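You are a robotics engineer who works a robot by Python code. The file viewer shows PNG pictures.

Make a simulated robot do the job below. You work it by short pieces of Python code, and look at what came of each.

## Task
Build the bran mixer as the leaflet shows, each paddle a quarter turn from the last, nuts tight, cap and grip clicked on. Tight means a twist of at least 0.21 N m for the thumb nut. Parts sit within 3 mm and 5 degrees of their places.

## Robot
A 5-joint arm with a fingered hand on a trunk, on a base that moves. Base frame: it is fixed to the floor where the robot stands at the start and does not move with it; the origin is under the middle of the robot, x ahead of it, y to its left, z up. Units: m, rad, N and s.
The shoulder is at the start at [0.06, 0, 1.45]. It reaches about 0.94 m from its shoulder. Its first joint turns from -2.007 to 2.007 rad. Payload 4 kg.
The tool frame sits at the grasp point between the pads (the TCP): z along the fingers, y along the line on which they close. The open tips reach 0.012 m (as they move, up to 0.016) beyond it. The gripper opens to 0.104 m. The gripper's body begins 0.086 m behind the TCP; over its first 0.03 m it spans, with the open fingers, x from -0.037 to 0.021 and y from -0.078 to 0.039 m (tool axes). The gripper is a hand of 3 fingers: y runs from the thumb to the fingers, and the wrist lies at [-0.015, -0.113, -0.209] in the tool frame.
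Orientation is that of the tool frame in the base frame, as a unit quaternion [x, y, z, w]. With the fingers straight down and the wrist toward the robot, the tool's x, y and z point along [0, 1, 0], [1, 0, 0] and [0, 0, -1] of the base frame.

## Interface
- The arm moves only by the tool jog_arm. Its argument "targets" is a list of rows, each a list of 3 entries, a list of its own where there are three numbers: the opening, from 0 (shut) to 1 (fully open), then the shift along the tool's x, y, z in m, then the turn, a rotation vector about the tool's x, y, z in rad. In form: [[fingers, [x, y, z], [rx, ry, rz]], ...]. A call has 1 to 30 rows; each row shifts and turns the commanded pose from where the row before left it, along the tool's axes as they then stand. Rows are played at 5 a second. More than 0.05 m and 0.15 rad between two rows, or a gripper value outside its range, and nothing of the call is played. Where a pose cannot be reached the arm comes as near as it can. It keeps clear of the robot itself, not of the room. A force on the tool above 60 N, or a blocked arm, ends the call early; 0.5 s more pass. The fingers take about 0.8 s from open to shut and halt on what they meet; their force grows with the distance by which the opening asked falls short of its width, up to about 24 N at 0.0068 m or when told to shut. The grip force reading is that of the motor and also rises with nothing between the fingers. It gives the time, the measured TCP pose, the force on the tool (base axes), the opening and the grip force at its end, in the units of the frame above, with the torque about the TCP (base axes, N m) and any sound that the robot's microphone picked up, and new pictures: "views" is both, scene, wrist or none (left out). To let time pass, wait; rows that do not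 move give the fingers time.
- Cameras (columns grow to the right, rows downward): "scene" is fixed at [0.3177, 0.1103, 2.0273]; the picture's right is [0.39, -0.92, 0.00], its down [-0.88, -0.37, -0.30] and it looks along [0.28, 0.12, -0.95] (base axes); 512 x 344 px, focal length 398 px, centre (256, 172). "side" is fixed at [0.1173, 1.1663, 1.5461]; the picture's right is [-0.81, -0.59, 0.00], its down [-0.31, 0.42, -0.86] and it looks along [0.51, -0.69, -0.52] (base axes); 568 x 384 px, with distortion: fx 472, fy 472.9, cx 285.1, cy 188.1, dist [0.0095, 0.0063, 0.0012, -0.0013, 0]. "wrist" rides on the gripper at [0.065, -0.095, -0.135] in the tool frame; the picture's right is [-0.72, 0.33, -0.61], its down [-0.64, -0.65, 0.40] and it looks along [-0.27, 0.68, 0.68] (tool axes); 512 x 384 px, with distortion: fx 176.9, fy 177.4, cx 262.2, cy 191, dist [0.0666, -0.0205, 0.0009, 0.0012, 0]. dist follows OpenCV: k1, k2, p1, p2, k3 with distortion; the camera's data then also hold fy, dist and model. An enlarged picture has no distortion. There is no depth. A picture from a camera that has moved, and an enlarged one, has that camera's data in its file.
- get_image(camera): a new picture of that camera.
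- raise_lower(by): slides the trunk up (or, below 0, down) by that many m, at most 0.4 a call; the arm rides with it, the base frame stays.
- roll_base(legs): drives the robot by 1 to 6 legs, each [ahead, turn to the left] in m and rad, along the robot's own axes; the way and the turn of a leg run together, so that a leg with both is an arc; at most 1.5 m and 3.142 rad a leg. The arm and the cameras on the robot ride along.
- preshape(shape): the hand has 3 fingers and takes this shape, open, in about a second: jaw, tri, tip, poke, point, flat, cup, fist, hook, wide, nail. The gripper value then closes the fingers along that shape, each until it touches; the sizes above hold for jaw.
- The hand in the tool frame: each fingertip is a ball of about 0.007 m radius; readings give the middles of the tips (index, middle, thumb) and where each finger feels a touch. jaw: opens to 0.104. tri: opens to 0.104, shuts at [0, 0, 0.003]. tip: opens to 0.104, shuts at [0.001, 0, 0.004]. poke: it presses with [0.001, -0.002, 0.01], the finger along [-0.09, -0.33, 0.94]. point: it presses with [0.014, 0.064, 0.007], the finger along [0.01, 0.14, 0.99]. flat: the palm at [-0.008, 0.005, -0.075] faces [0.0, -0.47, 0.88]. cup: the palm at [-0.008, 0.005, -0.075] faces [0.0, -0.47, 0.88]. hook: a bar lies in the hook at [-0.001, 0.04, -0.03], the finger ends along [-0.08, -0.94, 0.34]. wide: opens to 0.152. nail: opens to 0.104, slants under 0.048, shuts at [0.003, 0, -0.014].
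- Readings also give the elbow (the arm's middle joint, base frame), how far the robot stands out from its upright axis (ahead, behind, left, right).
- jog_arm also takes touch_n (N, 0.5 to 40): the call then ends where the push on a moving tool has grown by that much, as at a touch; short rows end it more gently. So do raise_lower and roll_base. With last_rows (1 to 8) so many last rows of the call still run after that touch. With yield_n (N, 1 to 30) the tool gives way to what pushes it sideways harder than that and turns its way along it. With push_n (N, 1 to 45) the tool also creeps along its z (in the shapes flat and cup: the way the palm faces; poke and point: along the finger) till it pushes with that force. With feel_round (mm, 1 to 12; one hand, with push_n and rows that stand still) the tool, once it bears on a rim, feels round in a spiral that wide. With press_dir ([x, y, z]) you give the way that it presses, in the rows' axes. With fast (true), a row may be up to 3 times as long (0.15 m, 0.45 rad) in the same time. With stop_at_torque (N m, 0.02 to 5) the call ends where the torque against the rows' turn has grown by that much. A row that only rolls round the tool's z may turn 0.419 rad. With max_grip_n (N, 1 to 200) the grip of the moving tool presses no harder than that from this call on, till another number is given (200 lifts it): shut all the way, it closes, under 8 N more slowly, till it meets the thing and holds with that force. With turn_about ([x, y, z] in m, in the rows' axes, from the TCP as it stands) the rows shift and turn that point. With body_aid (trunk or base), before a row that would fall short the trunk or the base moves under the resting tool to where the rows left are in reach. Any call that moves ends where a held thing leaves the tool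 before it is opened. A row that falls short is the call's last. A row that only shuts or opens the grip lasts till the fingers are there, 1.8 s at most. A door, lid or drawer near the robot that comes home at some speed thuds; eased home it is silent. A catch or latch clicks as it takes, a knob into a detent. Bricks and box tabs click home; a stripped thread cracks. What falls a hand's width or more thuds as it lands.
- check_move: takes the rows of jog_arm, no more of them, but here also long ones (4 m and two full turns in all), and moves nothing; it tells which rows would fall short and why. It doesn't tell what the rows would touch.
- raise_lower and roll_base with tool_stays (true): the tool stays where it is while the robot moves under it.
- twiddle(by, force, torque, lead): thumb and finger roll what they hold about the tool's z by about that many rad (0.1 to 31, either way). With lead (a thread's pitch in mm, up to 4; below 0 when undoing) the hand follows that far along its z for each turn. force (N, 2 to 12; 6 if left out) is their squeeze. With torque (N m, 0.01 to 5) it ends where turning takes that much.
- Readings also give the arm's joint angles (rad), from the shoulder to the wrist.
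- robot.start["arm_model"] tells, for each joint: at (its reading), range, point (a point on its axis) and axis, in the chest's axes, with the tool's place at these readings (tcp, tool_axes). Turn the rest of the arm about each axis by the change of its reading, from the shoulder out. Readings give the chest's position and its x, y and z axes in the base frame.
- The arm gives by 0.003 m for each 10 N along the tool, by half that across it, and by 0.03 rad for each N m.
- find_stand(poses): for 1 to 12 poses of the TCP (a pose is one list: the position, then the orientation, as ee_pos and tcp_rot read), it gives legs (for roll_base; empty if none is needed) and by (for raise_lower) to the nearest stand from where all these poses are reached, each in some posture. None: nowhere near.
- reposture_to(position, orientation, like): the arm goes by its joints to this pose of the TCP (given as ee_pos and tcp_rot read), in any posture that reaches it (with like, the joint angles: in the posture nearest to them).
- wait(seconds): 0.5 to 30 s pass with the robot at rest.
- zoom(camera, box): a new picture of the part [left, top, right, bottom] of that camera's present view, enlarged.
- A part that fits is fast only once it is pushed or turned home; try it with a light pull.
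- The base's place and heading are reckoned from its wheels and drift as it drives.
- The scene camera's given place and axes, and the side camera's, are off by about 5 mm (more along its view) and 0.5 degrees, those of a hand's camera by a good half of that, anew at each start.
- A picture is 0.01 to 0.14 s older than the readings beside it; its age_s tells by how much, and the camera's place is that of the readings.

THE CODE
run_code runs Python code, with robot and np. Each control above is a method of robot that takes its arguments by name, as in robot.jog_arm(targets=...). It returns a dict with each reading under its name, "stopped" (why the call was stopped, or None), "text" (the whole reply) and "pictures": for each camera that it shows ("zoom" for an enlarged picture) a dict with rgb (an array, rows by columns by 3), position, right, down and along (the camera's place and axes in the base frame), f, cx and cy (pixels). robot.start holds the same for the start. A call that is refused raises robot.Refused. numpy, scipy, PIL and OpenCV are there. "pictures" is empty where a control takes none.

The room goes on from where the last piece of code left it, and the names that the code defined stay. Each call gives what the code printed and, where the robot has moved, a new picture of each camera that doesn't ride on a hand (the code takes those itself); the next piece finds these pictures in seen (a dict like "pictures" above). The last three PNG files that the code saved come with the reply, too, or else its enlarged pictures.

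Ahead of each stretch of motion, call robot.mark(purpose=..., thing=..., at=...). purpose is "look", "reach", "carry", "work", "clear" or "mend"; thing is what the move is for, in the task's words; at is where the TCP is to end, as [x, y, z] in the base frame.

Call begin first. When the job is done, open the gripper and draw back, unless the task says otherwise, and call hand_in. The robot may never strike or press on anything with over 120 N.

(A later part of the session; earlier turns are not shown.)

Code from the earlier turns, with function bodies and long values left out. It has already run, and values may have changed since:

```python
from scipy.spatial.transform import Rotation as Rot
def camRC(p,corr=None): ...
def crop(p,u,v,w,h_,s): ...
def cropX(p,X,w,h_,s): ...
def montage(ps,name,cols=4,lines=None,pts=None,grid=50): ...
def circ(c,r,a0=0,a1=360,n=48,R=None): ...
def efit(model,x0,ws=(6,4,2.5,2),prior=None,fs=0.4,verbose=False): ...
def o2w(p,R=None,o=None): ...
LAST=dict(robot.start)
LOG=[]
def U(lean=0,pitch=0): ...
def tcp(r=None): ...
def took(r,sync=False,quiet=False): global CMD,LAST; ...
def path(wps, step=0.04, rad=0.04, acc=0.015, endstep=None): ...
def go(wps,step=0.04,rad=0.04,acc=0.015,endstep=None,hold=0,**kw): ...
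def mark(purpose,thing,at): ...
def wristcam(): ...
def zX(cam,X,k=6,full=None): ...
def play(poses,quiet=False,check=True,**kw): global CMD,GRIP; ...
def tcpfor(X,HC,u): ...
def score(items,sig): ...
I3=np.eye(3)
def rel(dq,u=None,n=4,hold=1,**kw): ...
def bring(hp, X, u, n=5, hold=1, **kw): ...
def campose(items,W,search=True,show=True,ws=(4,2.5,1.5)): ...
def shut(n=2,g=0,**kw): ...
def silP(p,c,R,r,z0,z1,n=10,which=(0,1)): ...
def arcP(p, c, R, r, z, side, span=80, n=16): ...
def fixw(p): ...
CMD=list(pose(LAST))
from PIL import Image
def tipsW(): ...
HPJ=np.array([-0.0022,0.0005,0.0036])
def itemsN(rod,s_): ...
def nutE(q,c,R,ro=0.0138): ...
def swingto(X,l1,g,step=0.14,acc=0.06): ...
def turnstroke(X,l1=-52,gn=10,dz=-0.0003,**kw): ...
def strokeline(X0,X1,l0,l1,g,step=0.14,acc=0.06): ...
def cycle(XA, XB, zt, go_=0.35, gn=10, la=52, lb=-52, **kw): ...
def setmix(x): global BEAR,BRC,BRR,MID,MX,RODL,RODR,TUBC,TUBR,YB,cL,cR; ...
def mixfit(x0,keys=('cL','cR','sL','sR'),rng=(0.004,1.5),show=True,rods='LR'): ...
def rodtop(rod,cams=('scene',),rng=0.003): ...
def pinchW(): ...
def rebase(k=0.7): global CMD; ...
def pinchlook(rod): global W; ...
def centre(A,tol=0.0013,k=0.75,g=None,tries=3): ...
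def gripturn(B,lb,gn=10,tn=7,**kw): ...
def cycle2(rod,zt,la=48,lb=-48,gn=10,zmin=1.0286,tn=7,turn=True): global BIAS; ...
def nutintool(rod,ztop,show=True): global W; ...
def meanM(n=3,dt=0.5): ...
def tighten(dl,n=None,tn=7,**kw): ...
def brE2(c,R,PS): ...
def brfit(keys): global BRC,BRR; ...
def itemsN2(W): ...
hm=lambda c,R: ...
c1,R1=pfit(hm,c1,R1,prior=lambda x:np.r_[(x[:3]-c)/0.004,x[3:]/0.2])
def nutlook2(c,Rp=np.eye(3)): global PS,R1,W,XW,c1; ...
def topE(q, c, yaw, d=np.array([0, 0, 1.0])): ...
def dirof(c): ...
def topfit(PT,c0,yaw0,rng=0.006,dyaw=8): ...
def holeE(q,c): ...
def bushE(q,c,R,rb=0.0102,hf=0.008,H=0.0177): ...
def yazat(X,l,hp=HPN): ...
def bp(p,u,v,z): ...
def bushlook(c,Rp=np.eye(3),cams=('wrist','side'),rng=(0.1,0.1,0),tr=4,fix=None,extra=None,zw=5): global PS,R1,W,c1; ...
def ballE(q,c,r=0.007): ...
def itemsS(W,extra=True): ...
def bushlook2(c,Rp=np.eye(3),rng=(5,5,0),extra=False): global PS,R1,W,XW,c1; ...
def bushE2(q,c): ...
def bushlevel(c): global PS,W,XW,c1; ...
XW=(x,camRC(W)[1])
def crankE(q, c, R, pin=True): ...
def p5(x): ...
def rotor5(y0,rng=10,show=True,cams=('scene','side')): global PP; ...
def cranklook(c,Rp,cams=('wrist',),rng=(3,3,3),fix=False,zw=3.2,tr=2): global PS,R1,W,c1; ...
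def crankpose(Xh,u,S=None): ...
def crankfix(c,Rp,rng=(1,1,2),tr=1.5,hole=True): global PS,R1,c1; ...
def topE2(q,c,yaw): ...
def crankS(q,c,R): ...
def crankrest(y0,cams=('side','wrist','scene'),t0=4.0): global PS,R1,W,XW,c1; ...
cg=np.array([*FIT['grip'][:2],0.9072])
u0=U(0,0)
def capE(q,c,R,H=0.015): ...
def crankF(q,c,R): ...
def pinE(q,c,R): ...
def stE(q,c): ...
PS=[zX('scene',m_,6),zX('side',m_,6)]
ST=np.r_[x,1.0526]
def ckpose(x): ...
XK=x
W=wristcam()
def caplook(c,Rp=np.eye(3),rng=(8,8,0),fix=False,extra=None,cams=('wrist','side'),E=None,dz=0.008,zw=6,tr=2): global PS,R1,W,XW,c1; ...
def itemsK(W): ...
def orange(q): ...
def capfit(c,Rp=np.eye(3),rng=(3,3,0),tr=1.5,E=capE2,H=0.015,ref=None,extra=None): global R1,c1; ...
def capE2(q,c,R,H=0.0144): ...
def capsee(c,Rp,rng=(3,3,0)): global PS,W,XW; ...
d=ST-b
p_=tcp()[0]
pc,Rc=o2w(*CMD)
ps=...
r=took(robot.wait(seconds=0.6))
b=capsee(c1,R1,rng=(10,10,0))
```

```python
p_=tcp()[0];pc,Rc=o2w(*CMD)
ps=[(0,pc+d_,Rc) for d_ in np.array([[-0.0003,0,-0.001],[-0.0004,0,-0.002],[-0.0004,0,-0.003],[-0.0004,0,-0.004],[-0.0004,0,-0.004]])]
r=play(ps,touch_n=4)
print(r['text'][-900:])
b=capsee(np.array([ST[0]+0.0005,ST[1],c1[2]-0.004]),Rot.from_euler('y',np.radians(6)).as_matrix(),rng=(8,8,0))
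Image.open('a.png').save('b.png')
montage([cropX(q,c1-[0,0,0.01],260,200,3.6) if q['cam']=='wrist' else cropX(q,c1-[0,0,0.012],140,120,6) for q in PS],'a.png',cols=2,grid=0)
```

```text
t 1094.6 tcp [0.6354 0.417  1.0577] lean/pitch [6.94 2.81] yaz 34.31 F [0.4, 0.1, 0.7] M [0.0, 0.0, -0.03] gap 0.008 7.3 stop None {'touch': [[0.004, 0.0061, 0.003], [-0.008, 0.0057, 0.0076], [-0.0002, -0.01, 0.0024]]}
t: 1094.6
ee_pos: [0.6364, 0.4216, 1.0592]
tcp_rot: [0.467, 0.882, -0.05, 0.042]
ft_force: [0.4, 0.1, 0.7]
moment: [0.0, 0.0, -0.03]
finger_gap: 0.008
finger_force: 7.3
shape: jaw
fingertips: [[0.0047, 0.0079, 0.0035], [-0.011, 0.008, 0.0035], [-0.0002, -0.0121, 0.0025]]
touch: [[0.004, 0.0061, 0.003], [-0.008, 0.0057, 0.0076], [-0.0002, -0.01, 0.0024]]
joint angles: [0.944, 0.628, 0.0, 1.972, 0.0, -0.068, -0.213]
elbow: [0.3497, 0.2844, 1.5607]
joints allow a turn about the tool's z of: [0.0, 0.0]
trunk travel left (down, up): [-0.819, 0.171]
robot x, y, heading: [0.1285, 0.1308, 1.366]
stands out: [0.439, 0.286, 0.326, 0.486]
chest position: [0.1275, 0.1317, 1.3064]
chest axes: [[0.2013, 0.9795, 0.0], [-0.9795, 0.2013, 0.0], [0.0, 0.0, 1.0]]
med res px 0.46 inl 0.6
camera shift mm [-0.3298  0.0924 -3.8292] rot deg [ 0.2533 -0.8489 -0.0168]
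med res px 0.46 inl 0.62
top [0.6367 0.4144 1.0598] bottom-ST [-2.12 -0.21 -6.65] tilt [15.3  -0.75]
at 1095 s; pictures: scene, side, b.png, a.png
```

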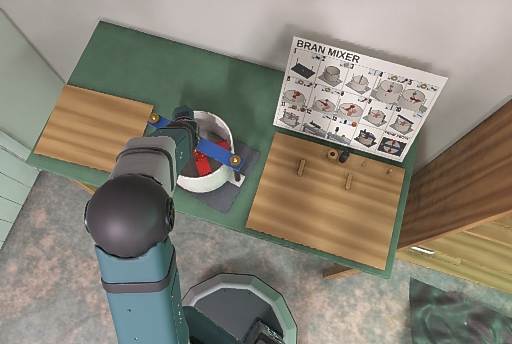

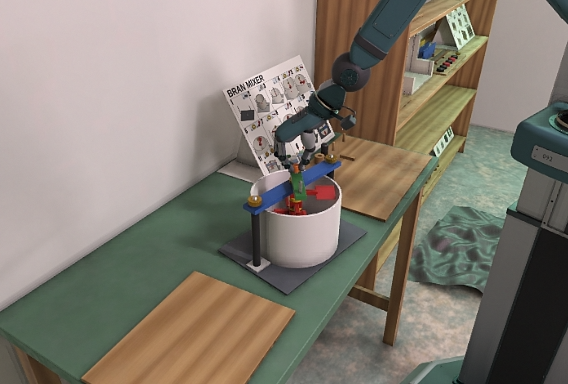

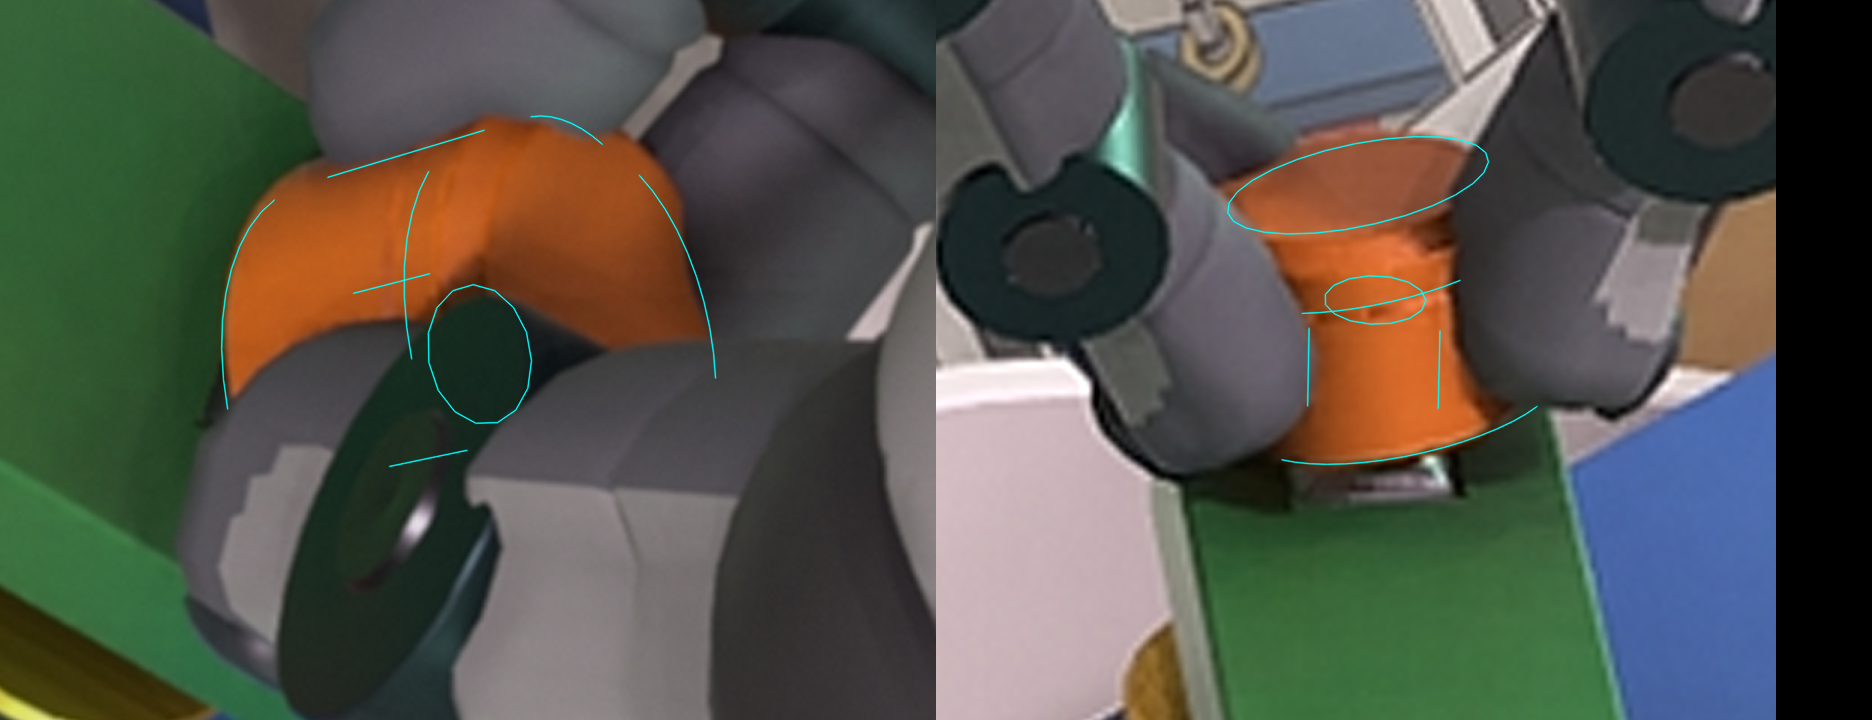

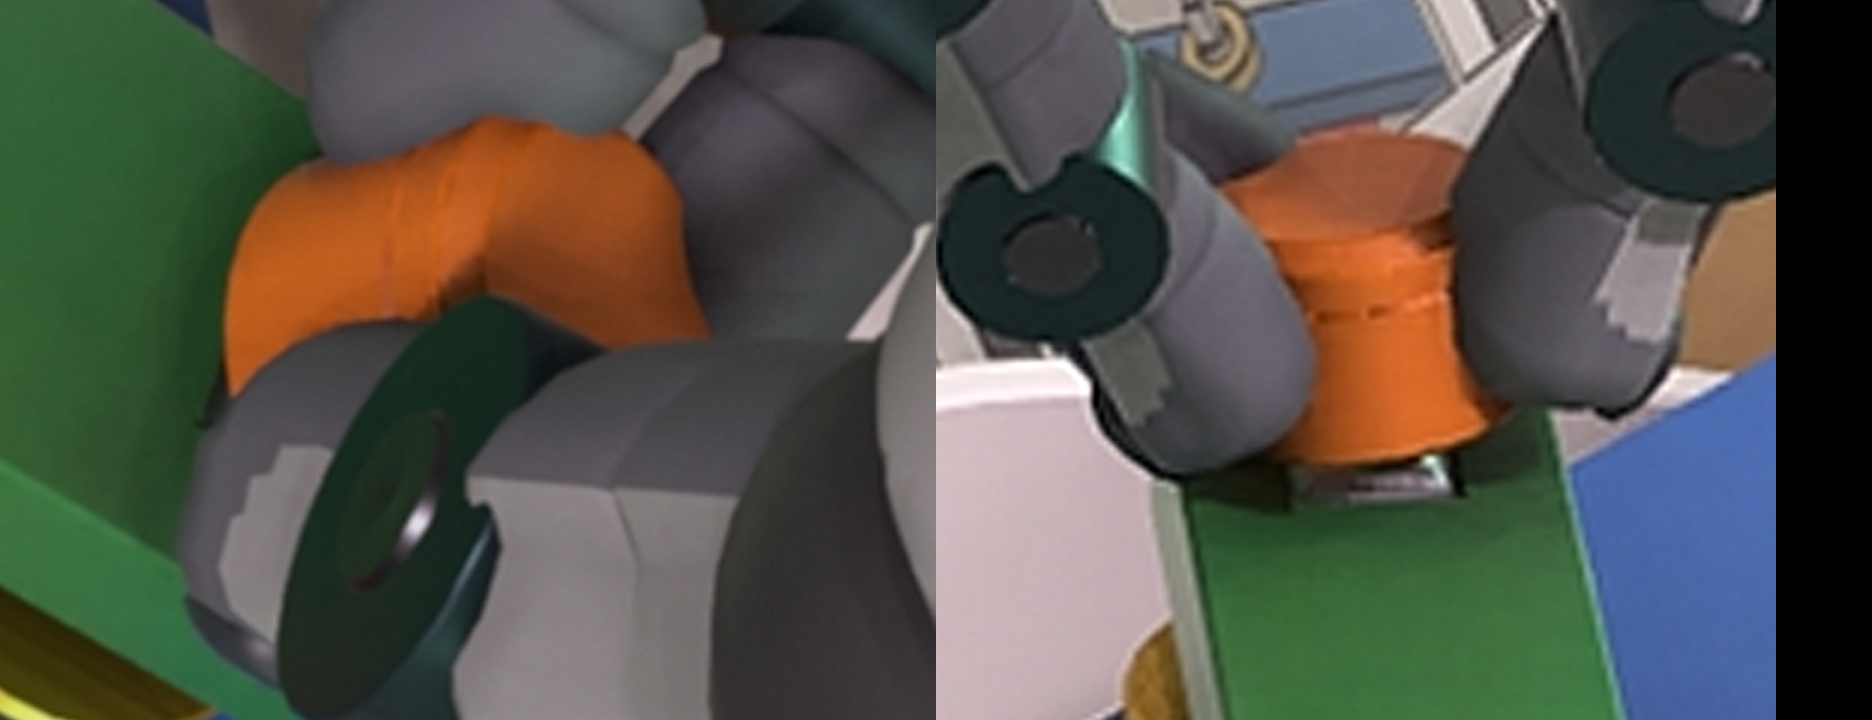

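```python
pc,Rc=o2w(*CMD)
r=play([(0.27,pc,Rc)]*2,check=False);print([l for l in r['text'].split('\n') if 'ound' in l or 'click' in l])
b=capsee(np.array([ST[0],ST[1],1.0585]),np.eye(3),rng=(5,5,0))
Image.open('a.png').save('b.png')
montage([cropX(q,c1-[0,0,0.01],260,200,3.6) if q['cam']=='wrist' else cropX(q,c1-[0,0,0.012],140,120,6) for q in PS],'a.png',cols=2,grid=0)
```

```text
t 1096.0 tcp [0.6353 0.4171 1.0574] lean/pitch [6.84 2.85] yaz 34.21 F [-0.2, -0.1, 0.2] M [0.0, 0.05, -0.02] gap 0.029 0.0 stop None {}
[]
med res px 0.45 inl 0.64
camera shift mm [ 2.3506 -0.6992 -2.5261] rot deg [ 0.388 -0.01   0.211]
med res px 0.31 inl 0.83
top [0.6345 0.4156 1.0588] bottom-ST [ 0.25  0.78 -8.22] tilt [-2.81  0.04]
at 1096 s; pictures: scene, side, b.png, a.png
```

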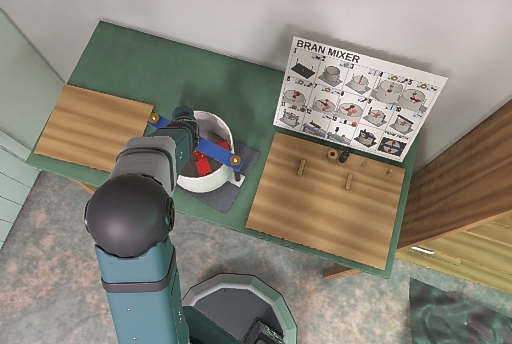

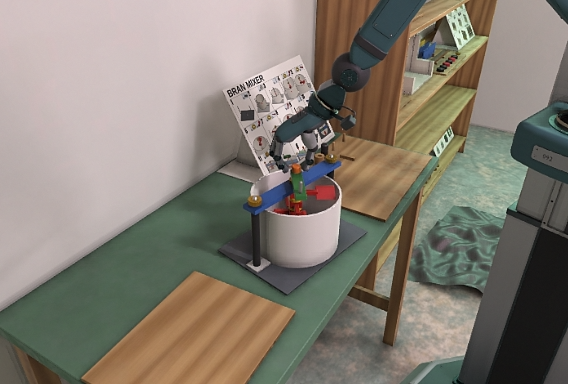

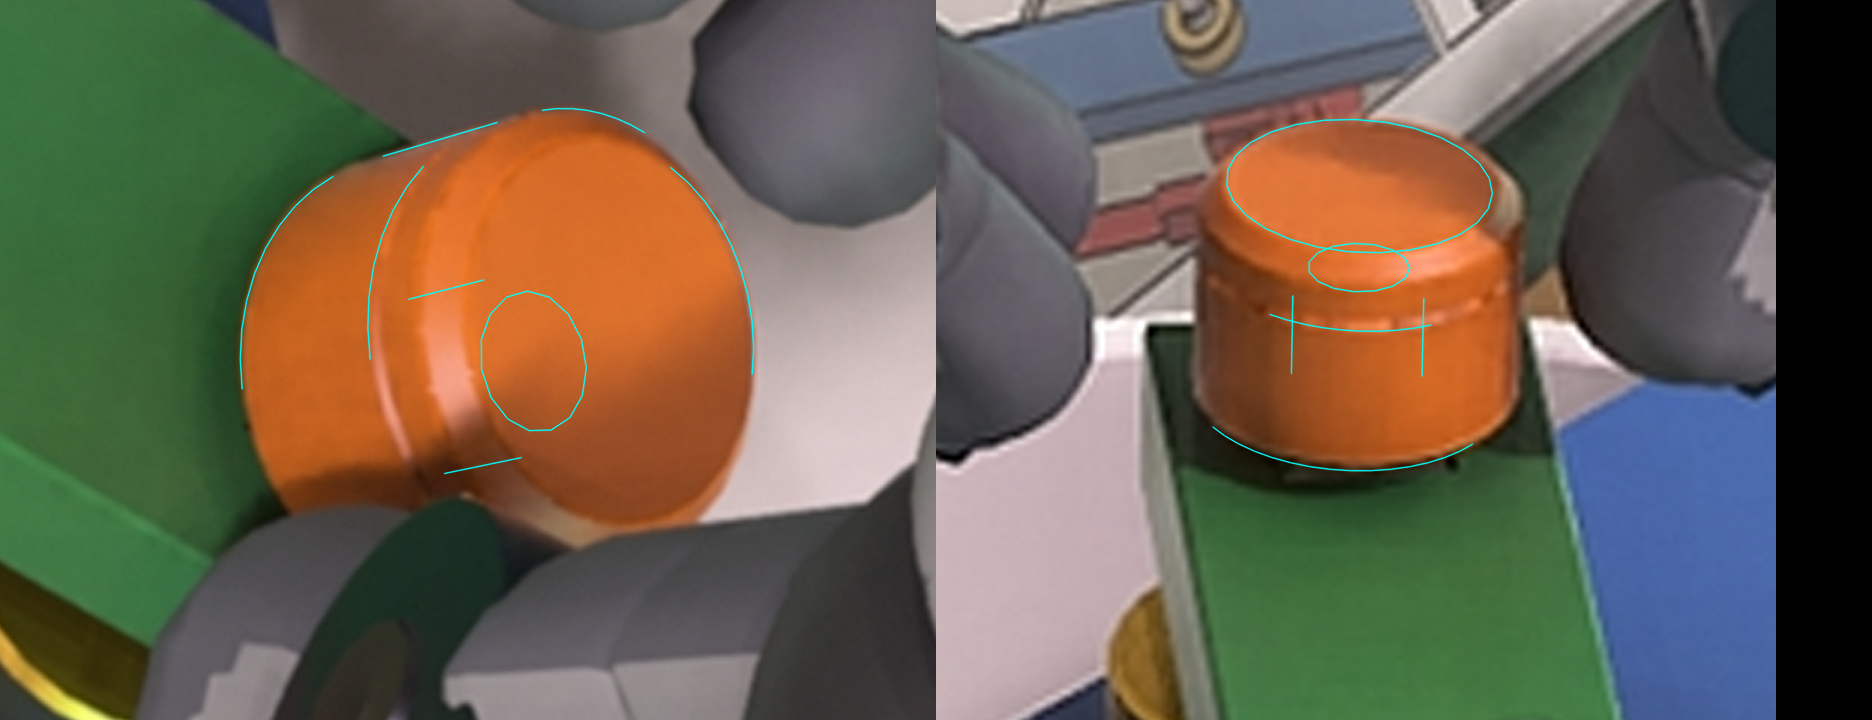

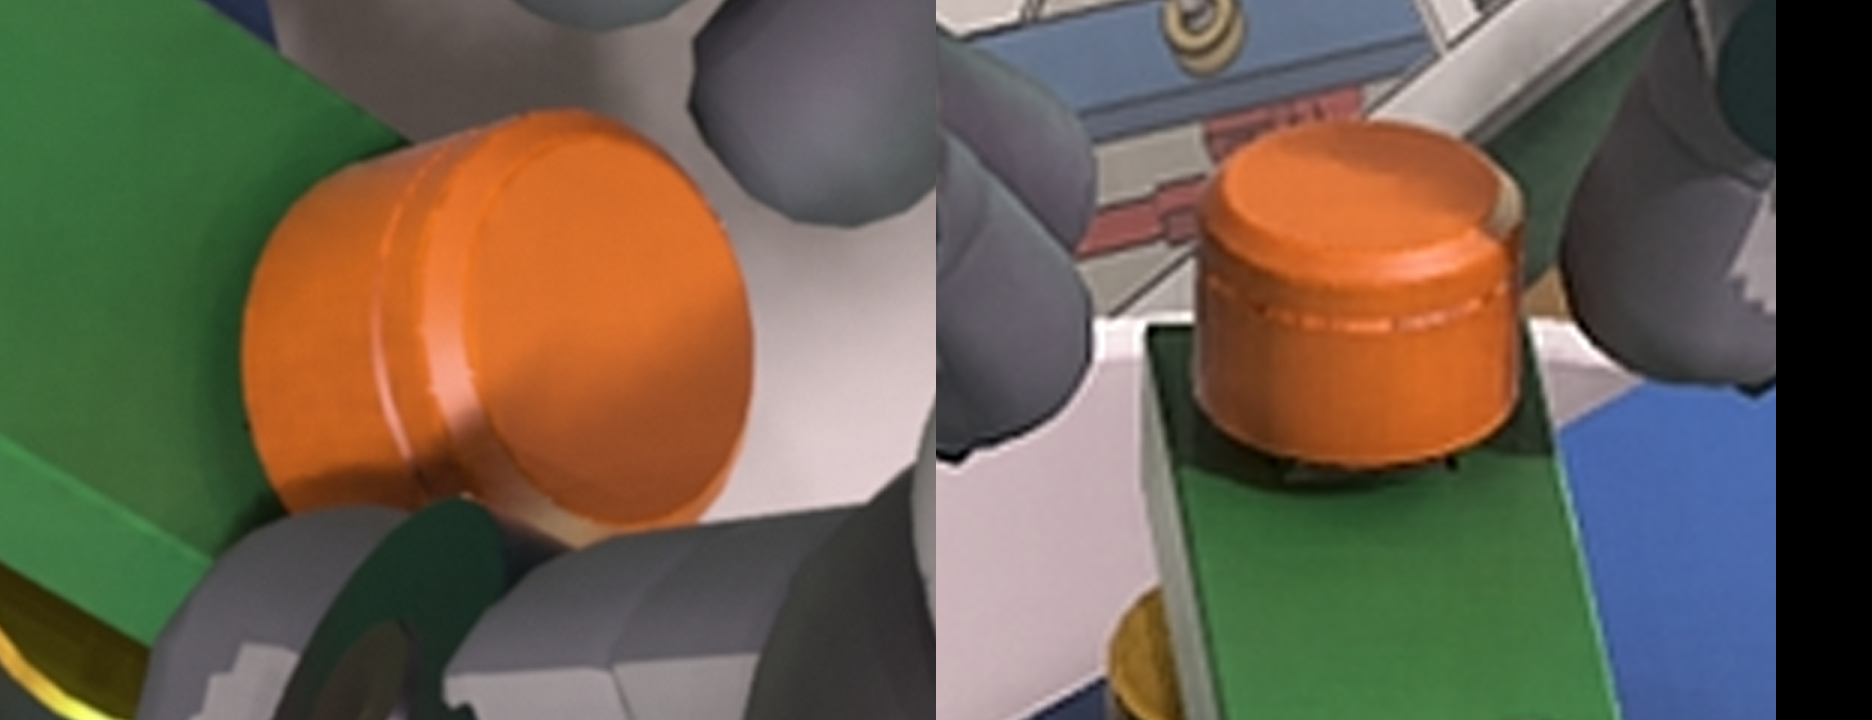

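```python
HPP=np.array([-0.0013,0.0,0.0035])
XP=np.array([0.6355,0.4143,1.0588+0.0065+0.004])
mark('work','cap',tcpfor(XP-[0,0,0.008],HPP,u0))
p,R=tcp();pc,Rc=o2w(*CMD);dp=p-pc
q=tcpfor(XP-dp,HPP,U(0,0.8))
ps=path([(np.r_[pc[:2]*0.6+q[:2]*0.4,q[2]+0.001],U(3,1.6),0.27),(q,U(0,0.8),0.27)],step=0.01,rad=0.003,acc=0.005)
r=play(ps+[(0,ps[-1][1],ps[-1][2])],max_grip_n=200)
print([t.round(4) for t in tipsW()],LAST['fingertips'])
ct=np.array([ST[0],ST[1],1.0588])
W=wristcam();PS=[zX('wrist',ct,6,W),zX('side',ct,6)]
montage([cropX(q,ct,260,200,3.6) if q['cam']=='wrist' else cropX(q,ct,140,120,6) for q in PS],'a.png',cols=2,grid=0,lines={i:[ballE(q,t) for t in tipsW()]+[circ(ct,0.0083)] for i,q in enumerate(PS)})
```

```text
t 1100.1 tcp [0.6325 0.4168 1.0727] lean/pitch [-0.07  1.14] yaz 23.54 F [-0.2, -0.8, -0.9] M [0.03, 0.01, -0.01] gap 0.0001 23.8 stop None {}
[array([0.6341, 0.4237, 1.0702]), array([0.6386, 0.4073, 1.0695]), array([0.6285, 0.4154, 1.0695])] [[0.0057, 0.0043, 0.0024], [-0.0111, 0.0019, 0.0031], [0.0003, -0.0041, 0.0032]]
at 1100 s; pictures: scene, side, a.png
```

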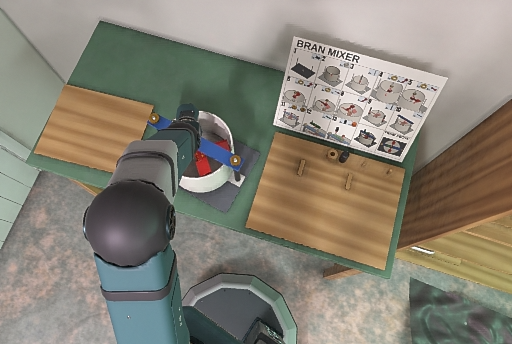

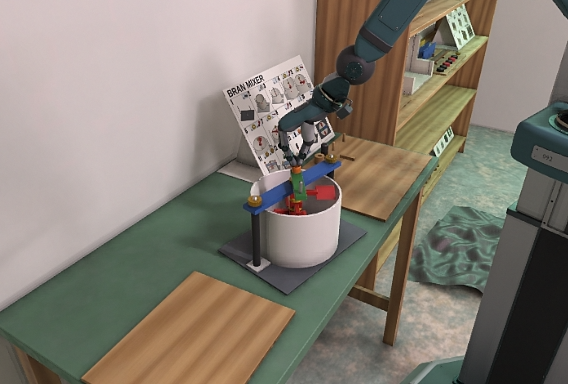

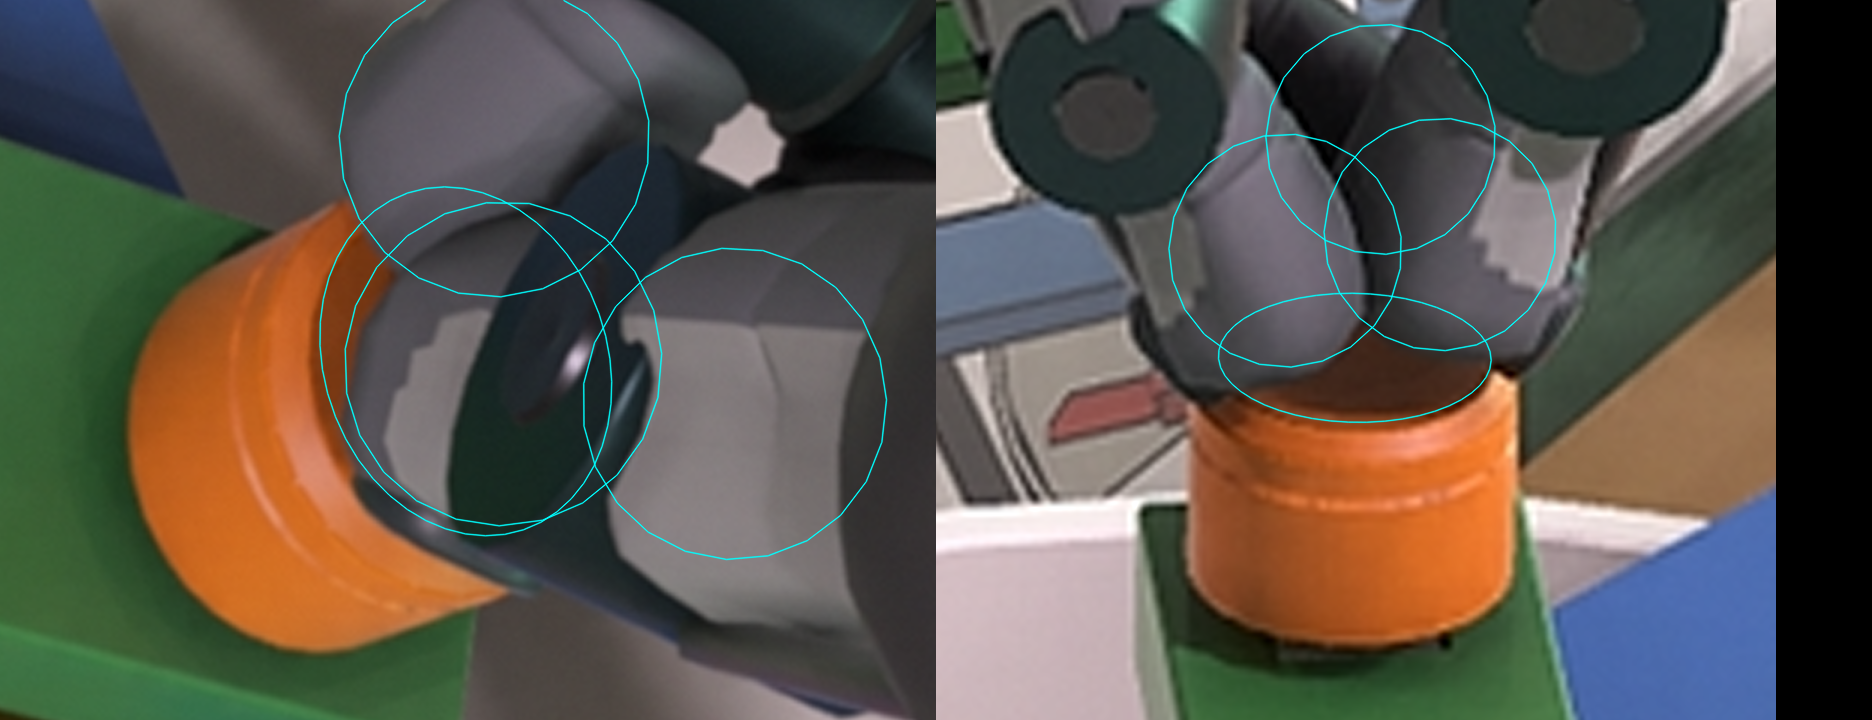

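```python
pc,Rc=o2w(*CMD)
ps=[(0,pc+[0.0008,-0.0005,-d_],Rc) for d_ in np.cumsum([0.0015,0.002,0.002,0.0015,0.0015,0.0015,0.0015,0.0015])]
r=play(ps,touch_n=15)
print(r['text'][:700])
def capz():
    global PS
    sd=zX('side',ct,6);E=lambda z:[arcP(sd,np.array([ST[0],ST[1],z]),I3,0.0097,-0.0140,1,60),arcP(sd,np.array([ST[0],ST[1],z]),I3,0.0098,-0.0043,1,50,14)]
    G=max((score([(sd,np.concatenate(E(z)),1)],1.0),z) for z in np.arange(1.054,1.062,0.0001))
    montage([cropX(sd,ct-[0,0,0.005],140,120,6)]*2,'a.png',cols=2,lines={1:E(G[1])},grid=0);print('cap top',round(G[1],4));return G[1]
zc_=capz()
```

```text
t 1102.2 tcp [0.6356 0.4158 1.0688] lean/pitch [-0.1   0.48] yaz 23.38 F [1.3, 0.1, 2.0] M [-0.01, -0.02, 0.04] gap 0.0001 23.8 stop stopped in row 8: the force on the tool changed by as much as was asked; the commanded pose now lies on the row's line, as far along as the tool got {}
t: 1102.2
ee_pos: [0.6366, 0.4204, 1.0703]
tcp_rot: [0.551, 0.834, -0.003, -0.003]
ft_force: [1.3, 0.1, 2.0]
moment: [-0.01, -0.02, 0.04]
finger_gap: 0.0001
finger_force: 23.8
shape: jaw
fingertips: [[0.0076, 0.0021, 0.0033], [-0.0121, -0.0006, 0.0022], [-0.001, -0.0011, 0.0013]]
joint angles: [0.962, 0.599, 0.0, 2.004, 0.0, -0.096, 0.002]
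elbow: [0.3424, 0.2784, 1.5644]
joints allow a turn about the tool's z of: [0.0, 0.0]
trunk travel left (down, up): [-0.819, 0.171]
robot x, y, heading: [0.1285, 0.1308, 1.366]
stands out: [0.427, 0.286, 0.326, 0.488]
chest position: [0.1271, 0.1315, 1.3062]
chest axes: [[0.2014, 0.9795, 0.0002], [-0.9795, 0.2014, -0.0003], [-0.0003, -0.0002, 1.0]]
heard: 
cap top 1.0568
at 1102 s; pictures: scene, side, a.png
```

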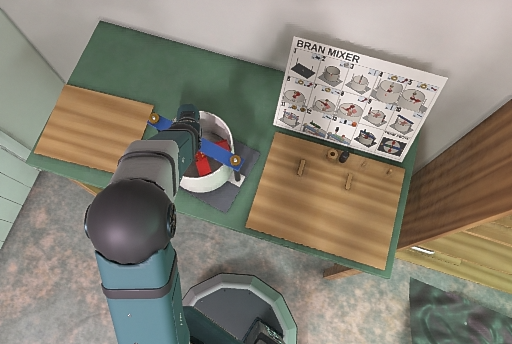

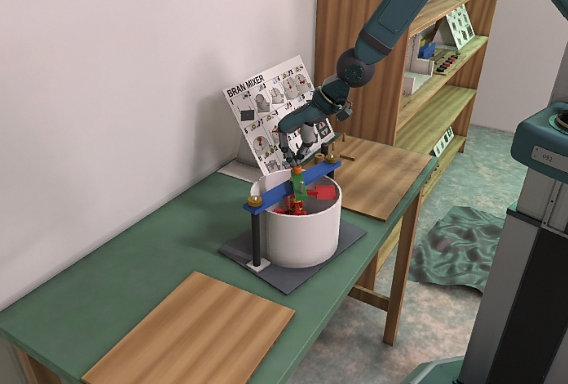

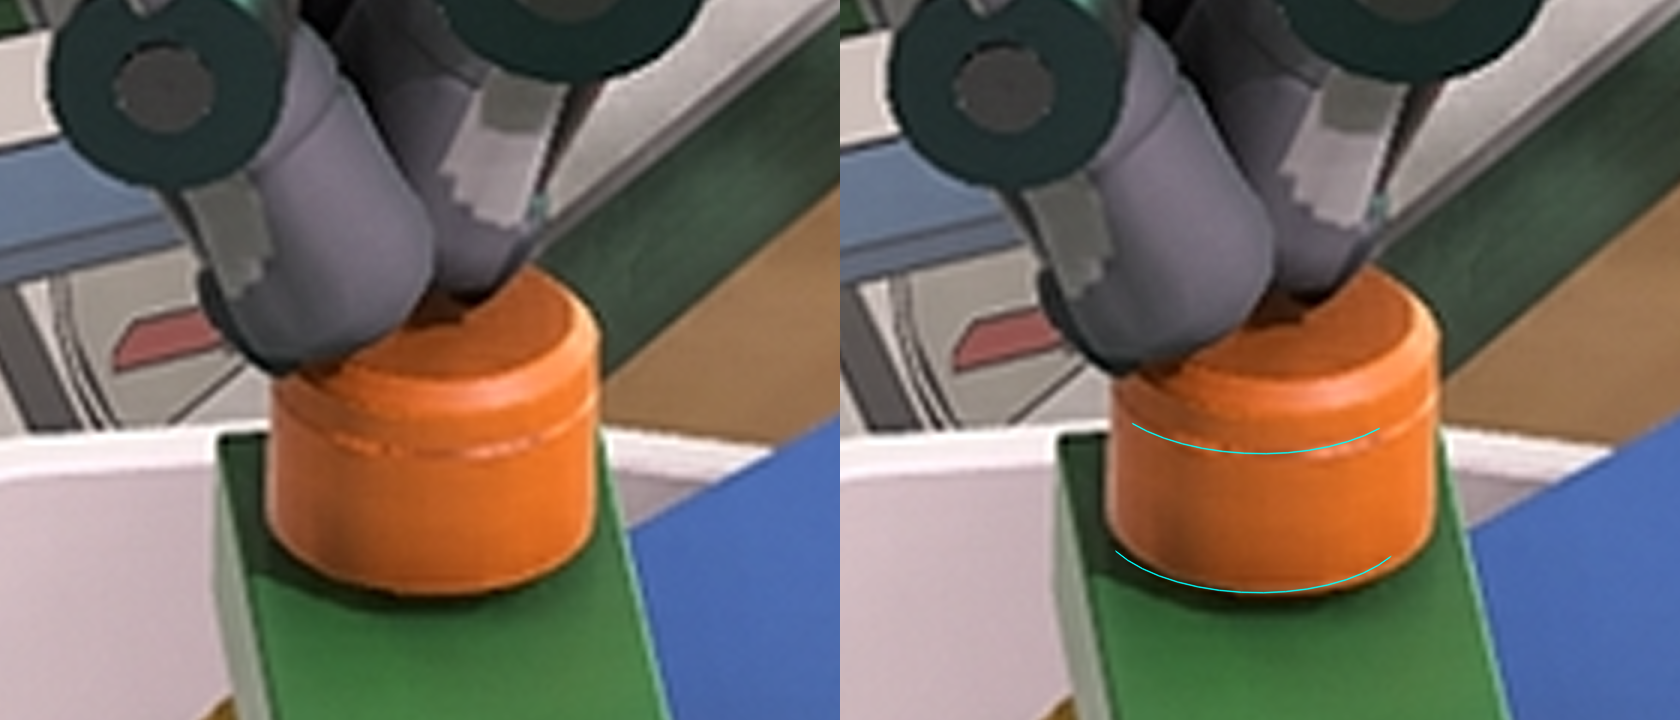

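```python
print(r['text'][680:]);print([ (L['t'],L['heard']) for L in LOG if L.get('heard')])
```

```text
.0002, 1.0]]
heard: snap
stopped in row 8: the force on the tool changed by as much as was asked; the commanded pose now lies on the row's line, as far along as the tool got
[(1102.2, 'snap')]
at 1102 s; pictures: none, as the robot has not moved
```

```python
def heard(r):return r.get('heard')
XH=np.array([0.6355,0.4143,1.0530]);HPC=np.array([-0.0026,-0.0005,0.0035])
mark('work','cap',tcpfor(XH,HPC,u0))
pc,Rc=o2w(*CMD)
r=play([(0.27,pc+[0,0,0.002],Rc)],check=False,quiet=True)
r=bring(HPC,XH,U(0,0.8),n=4,hold=0,touch_n=3)
p,R=tcp();print((p+R@HPC-XH)*1000)
r=shut(2,g=0,max_grip_n=8)
if LAST['finger_force']<6:r=shut(1,g=0)
r0=took(robot.wait(seconds=0.5),quiet=True);print('before',r0['mean force'],LAST['fingertips'],LAST.get('touch'))
z0=capz()
r=rel([0,0,0.002],n=2,hold=3,touch_n=3.5);print('pull',r.get('mean force'),heard(r))
z1=capz();Image.open('a.png').save('b.png')
```

```text
t 1104.4 tcp [0.635  0.4164 1.0568] lean/pitch [-0.23  1.11] yaz 23.54 F [-0.5, 0.1, -0.6] M [0.02, 0.01, 0.0] gap 0.0277 0.0 stop None {}
[-0.0254 -0.5069  0.2523]
t 1105.7 tcp [0.6351 0.4163 1.0567] lean/pitch [-0.23  1.11] yaz 23.54 F [0.7, -0.1, -1.0] M [-0.02, -0.03, 0.0] gap 0.0124 4.8 stop None {'touch': [[0.0054, 0.006, 0.0047], [-0.0079, 0.0034, 0.0026], [0.0, -0.0136, 0.0029]]}
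t 1106.1 tcp [0.635  0.4163 1.057 ] lean/pitch [-0.2   0.95] yaz 23.54 F [1.4, -0.2, 0.1] M [0.0, -0.01, 0.02] gap 0.0095 6.1 stop None {'touch': [[0.0053, 0.0053, 0.0038], [-0.0072, 0.0036, 0.0028], [0.0003, -0.0127, 0.0027]]}
before [0.27, -0.1, 0.58] [[0.0058, 0.0101, 0.0049], [-0.0119, 0.0085, 0.004], [-0.0001, -0.0195, 0.0029]] [[0.0051, 0.0062, 0.0042], [-0.0076, 0.0052, 0.0032], [0.0012, -0.0127, 0.0033]]
cap top 1.0565
t 1107.9 tcp [0.6356 0.4167 1.0567] lean/pitch [-0.19  0.95] yaz 23.38 F [-0.4, -0.3, -1.4] M [-0.01, -0.03, 0.0] gap 0.0104 6.9 stop stopped in row 4: the force on the tool changed by as much as was asked; the commanded pose now lies on the row's line, as far along as the tool got {'touch': [[0.0048, 0.0062, 0.004], [-0.007, 0.0041, 0.0042], [0.0, -0.0134, 0.0036]]}
pull [0.28, -0.05, -3.02] None
cap top 1.0562
at 1108 s; pictures: scene, side, a.png, b.png
```

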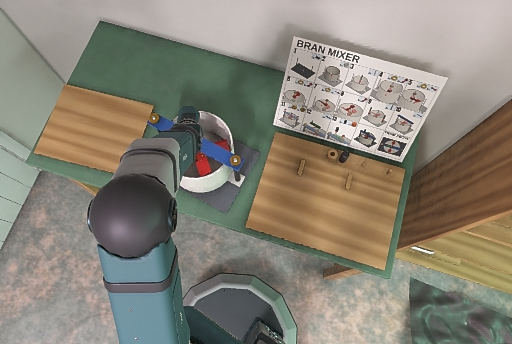

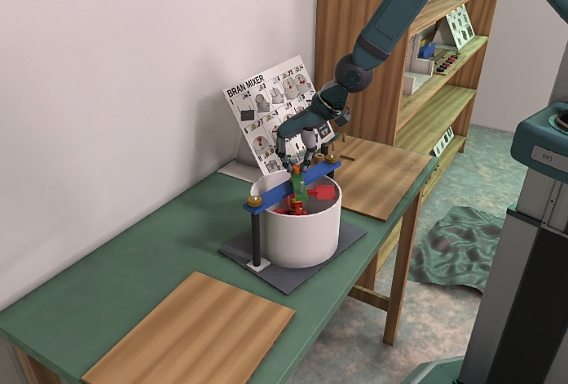

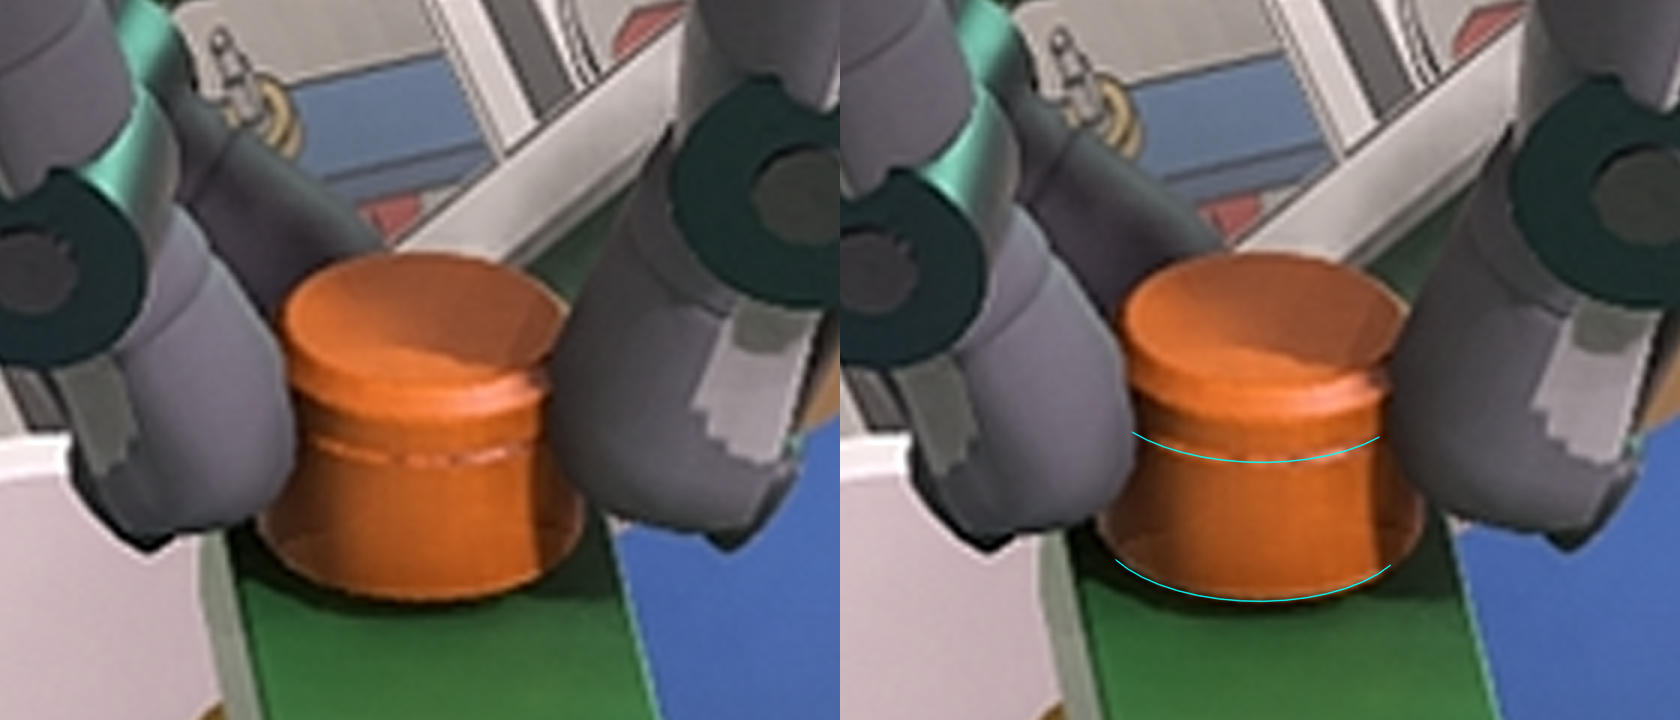

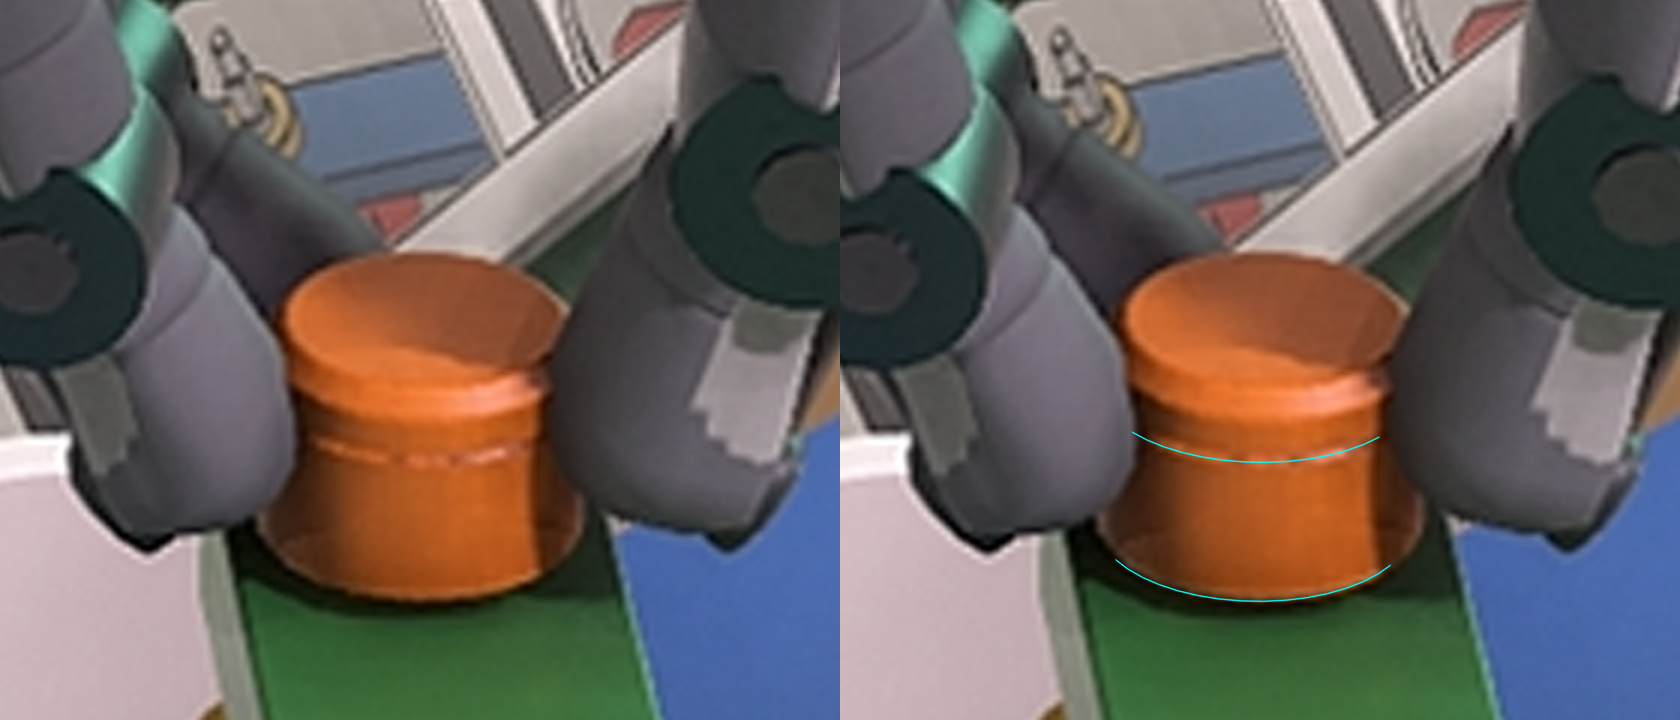

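```python
pc,Rc=o2w(*CMD)
mark('clear','cap',pc+[0,0,0.03])
r=play([(0.36,pc,Rc)],check=False,quiet=True)
r=go([(pc+[0,0,0.018],u0,0.36),(pc+[0.01,-0.035,0.04],u0,0.36)],step=0.03,rad=0.015,acc=0.01,endstep=0.03,quiet=True)
XG=np.array([cg[0],cg[1],0.9072-0.015]);qg=tcpfor(XG,HPJ,u0)
mark('reach','grip',qg)
r=go([([0.68,0.25,1.095],u0,0.38),(qg+[-0.02,0.03,0.085],u0,0.38),(qg+[0,0,0.03],u0,0.38)],step=0.046,rad=0.08,acc=0.03,endstep=0.008,hold=1)
def gripE(q,c,R,H=0.05):
    return [circ(c,0.0080,n=28,R=R),arcP(q,c,R,0.0118,-H,1,70),arcP(q,c,R,0.012,-0.0222,1,70),arcP(q,c,R,0.012,-0.004,1,80)]+silP(q,c,R,0.012,-H+0.001,-0.005,16)
W=wristcam();w=zX('wrist',cg-[0,0,0.02],4,W);sd=zX('side',cg,6)
x=efit(lambda x:[(w,Q) for Q in gripE(w,np.array([x[0],x[1],0.9072]),I3)],cg[:2],ws=(6,4,2.5,1.5),verbose=True);print(x,cg)
cgw=np.r_[x,0.9072]
def gam(q,g=0.6):return dict(q,rgb=(255*(q['rgb']/255.)**g).astype(np.uint8))
montage([gam(crop(w,256,192,512,384,1.8)),gam(cropX(sd,cg-[0,0,0.015],200,170,4))],'a.png',cols=2,grid=0,lines={0:gripE(w,cgw,I3),1:gripE(sd,cg,I3)+[ballE(sd,t) for t in tipsW()]})
def crankmeas(x0,name='b.png',pin=True):
    global PS,XK
    cK,RK=ckpose(x0);m_=cK+RK@[0.04,0,0.005];PS=[zX('scene',m_,6),zX('side',m_,6)]
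    E=lambda q,x:[Q for Q in crankF(q,*ckpose(x))]+(pinE(q,*ckpose(x)) if pin else [])
    G=max((score([(q,np.concatenate(E(q,np.array(x0)+[0,0,0,a,t,0])),1) for q in PS],1.5),a,t) for a in np.radians(np.arange(-8,8.1,1)) for t in np.radians([-2,-1,0,1,2]))
    x=efit(lambda x:[(q,Q) for q in PS for Q in E(q,x)],np.array(x0)+[0,0,0,G[1],G[2],0],ws=(2,1.5),verbose=True);XK=x;print('crank',x[:3].round(4),np.degrees(x[3:]).round(2))
    montage([cropX(PS[0],m_,330,260,3),cropX(PS[1],m_,300,260,3)],name,cols=2,grid=0,lines={i:E(q,x) for i,q in enumerate(PS)})
crankmeas(XK)
```

```text
t 1113.9 tcp [0.8086 0.0124 0.928 ] lean/pitch [0.09 0.07] yaz -15.4 F [0.1, 0.2, 1.0] M [0.01, 0.01, 0.0] gap 0.0398 0.1 stop None {}
med res px 0.69 inl 0.51
[0.8081 0.0105] [0.8073 0.0113 0.9072]
med res px 0.33 inl 0.7
crank [0.6333 0.4165 1.0426] [133.1    5.37   0.16]
at 1114 s; pictures: scene, side, a.png, b.png
```

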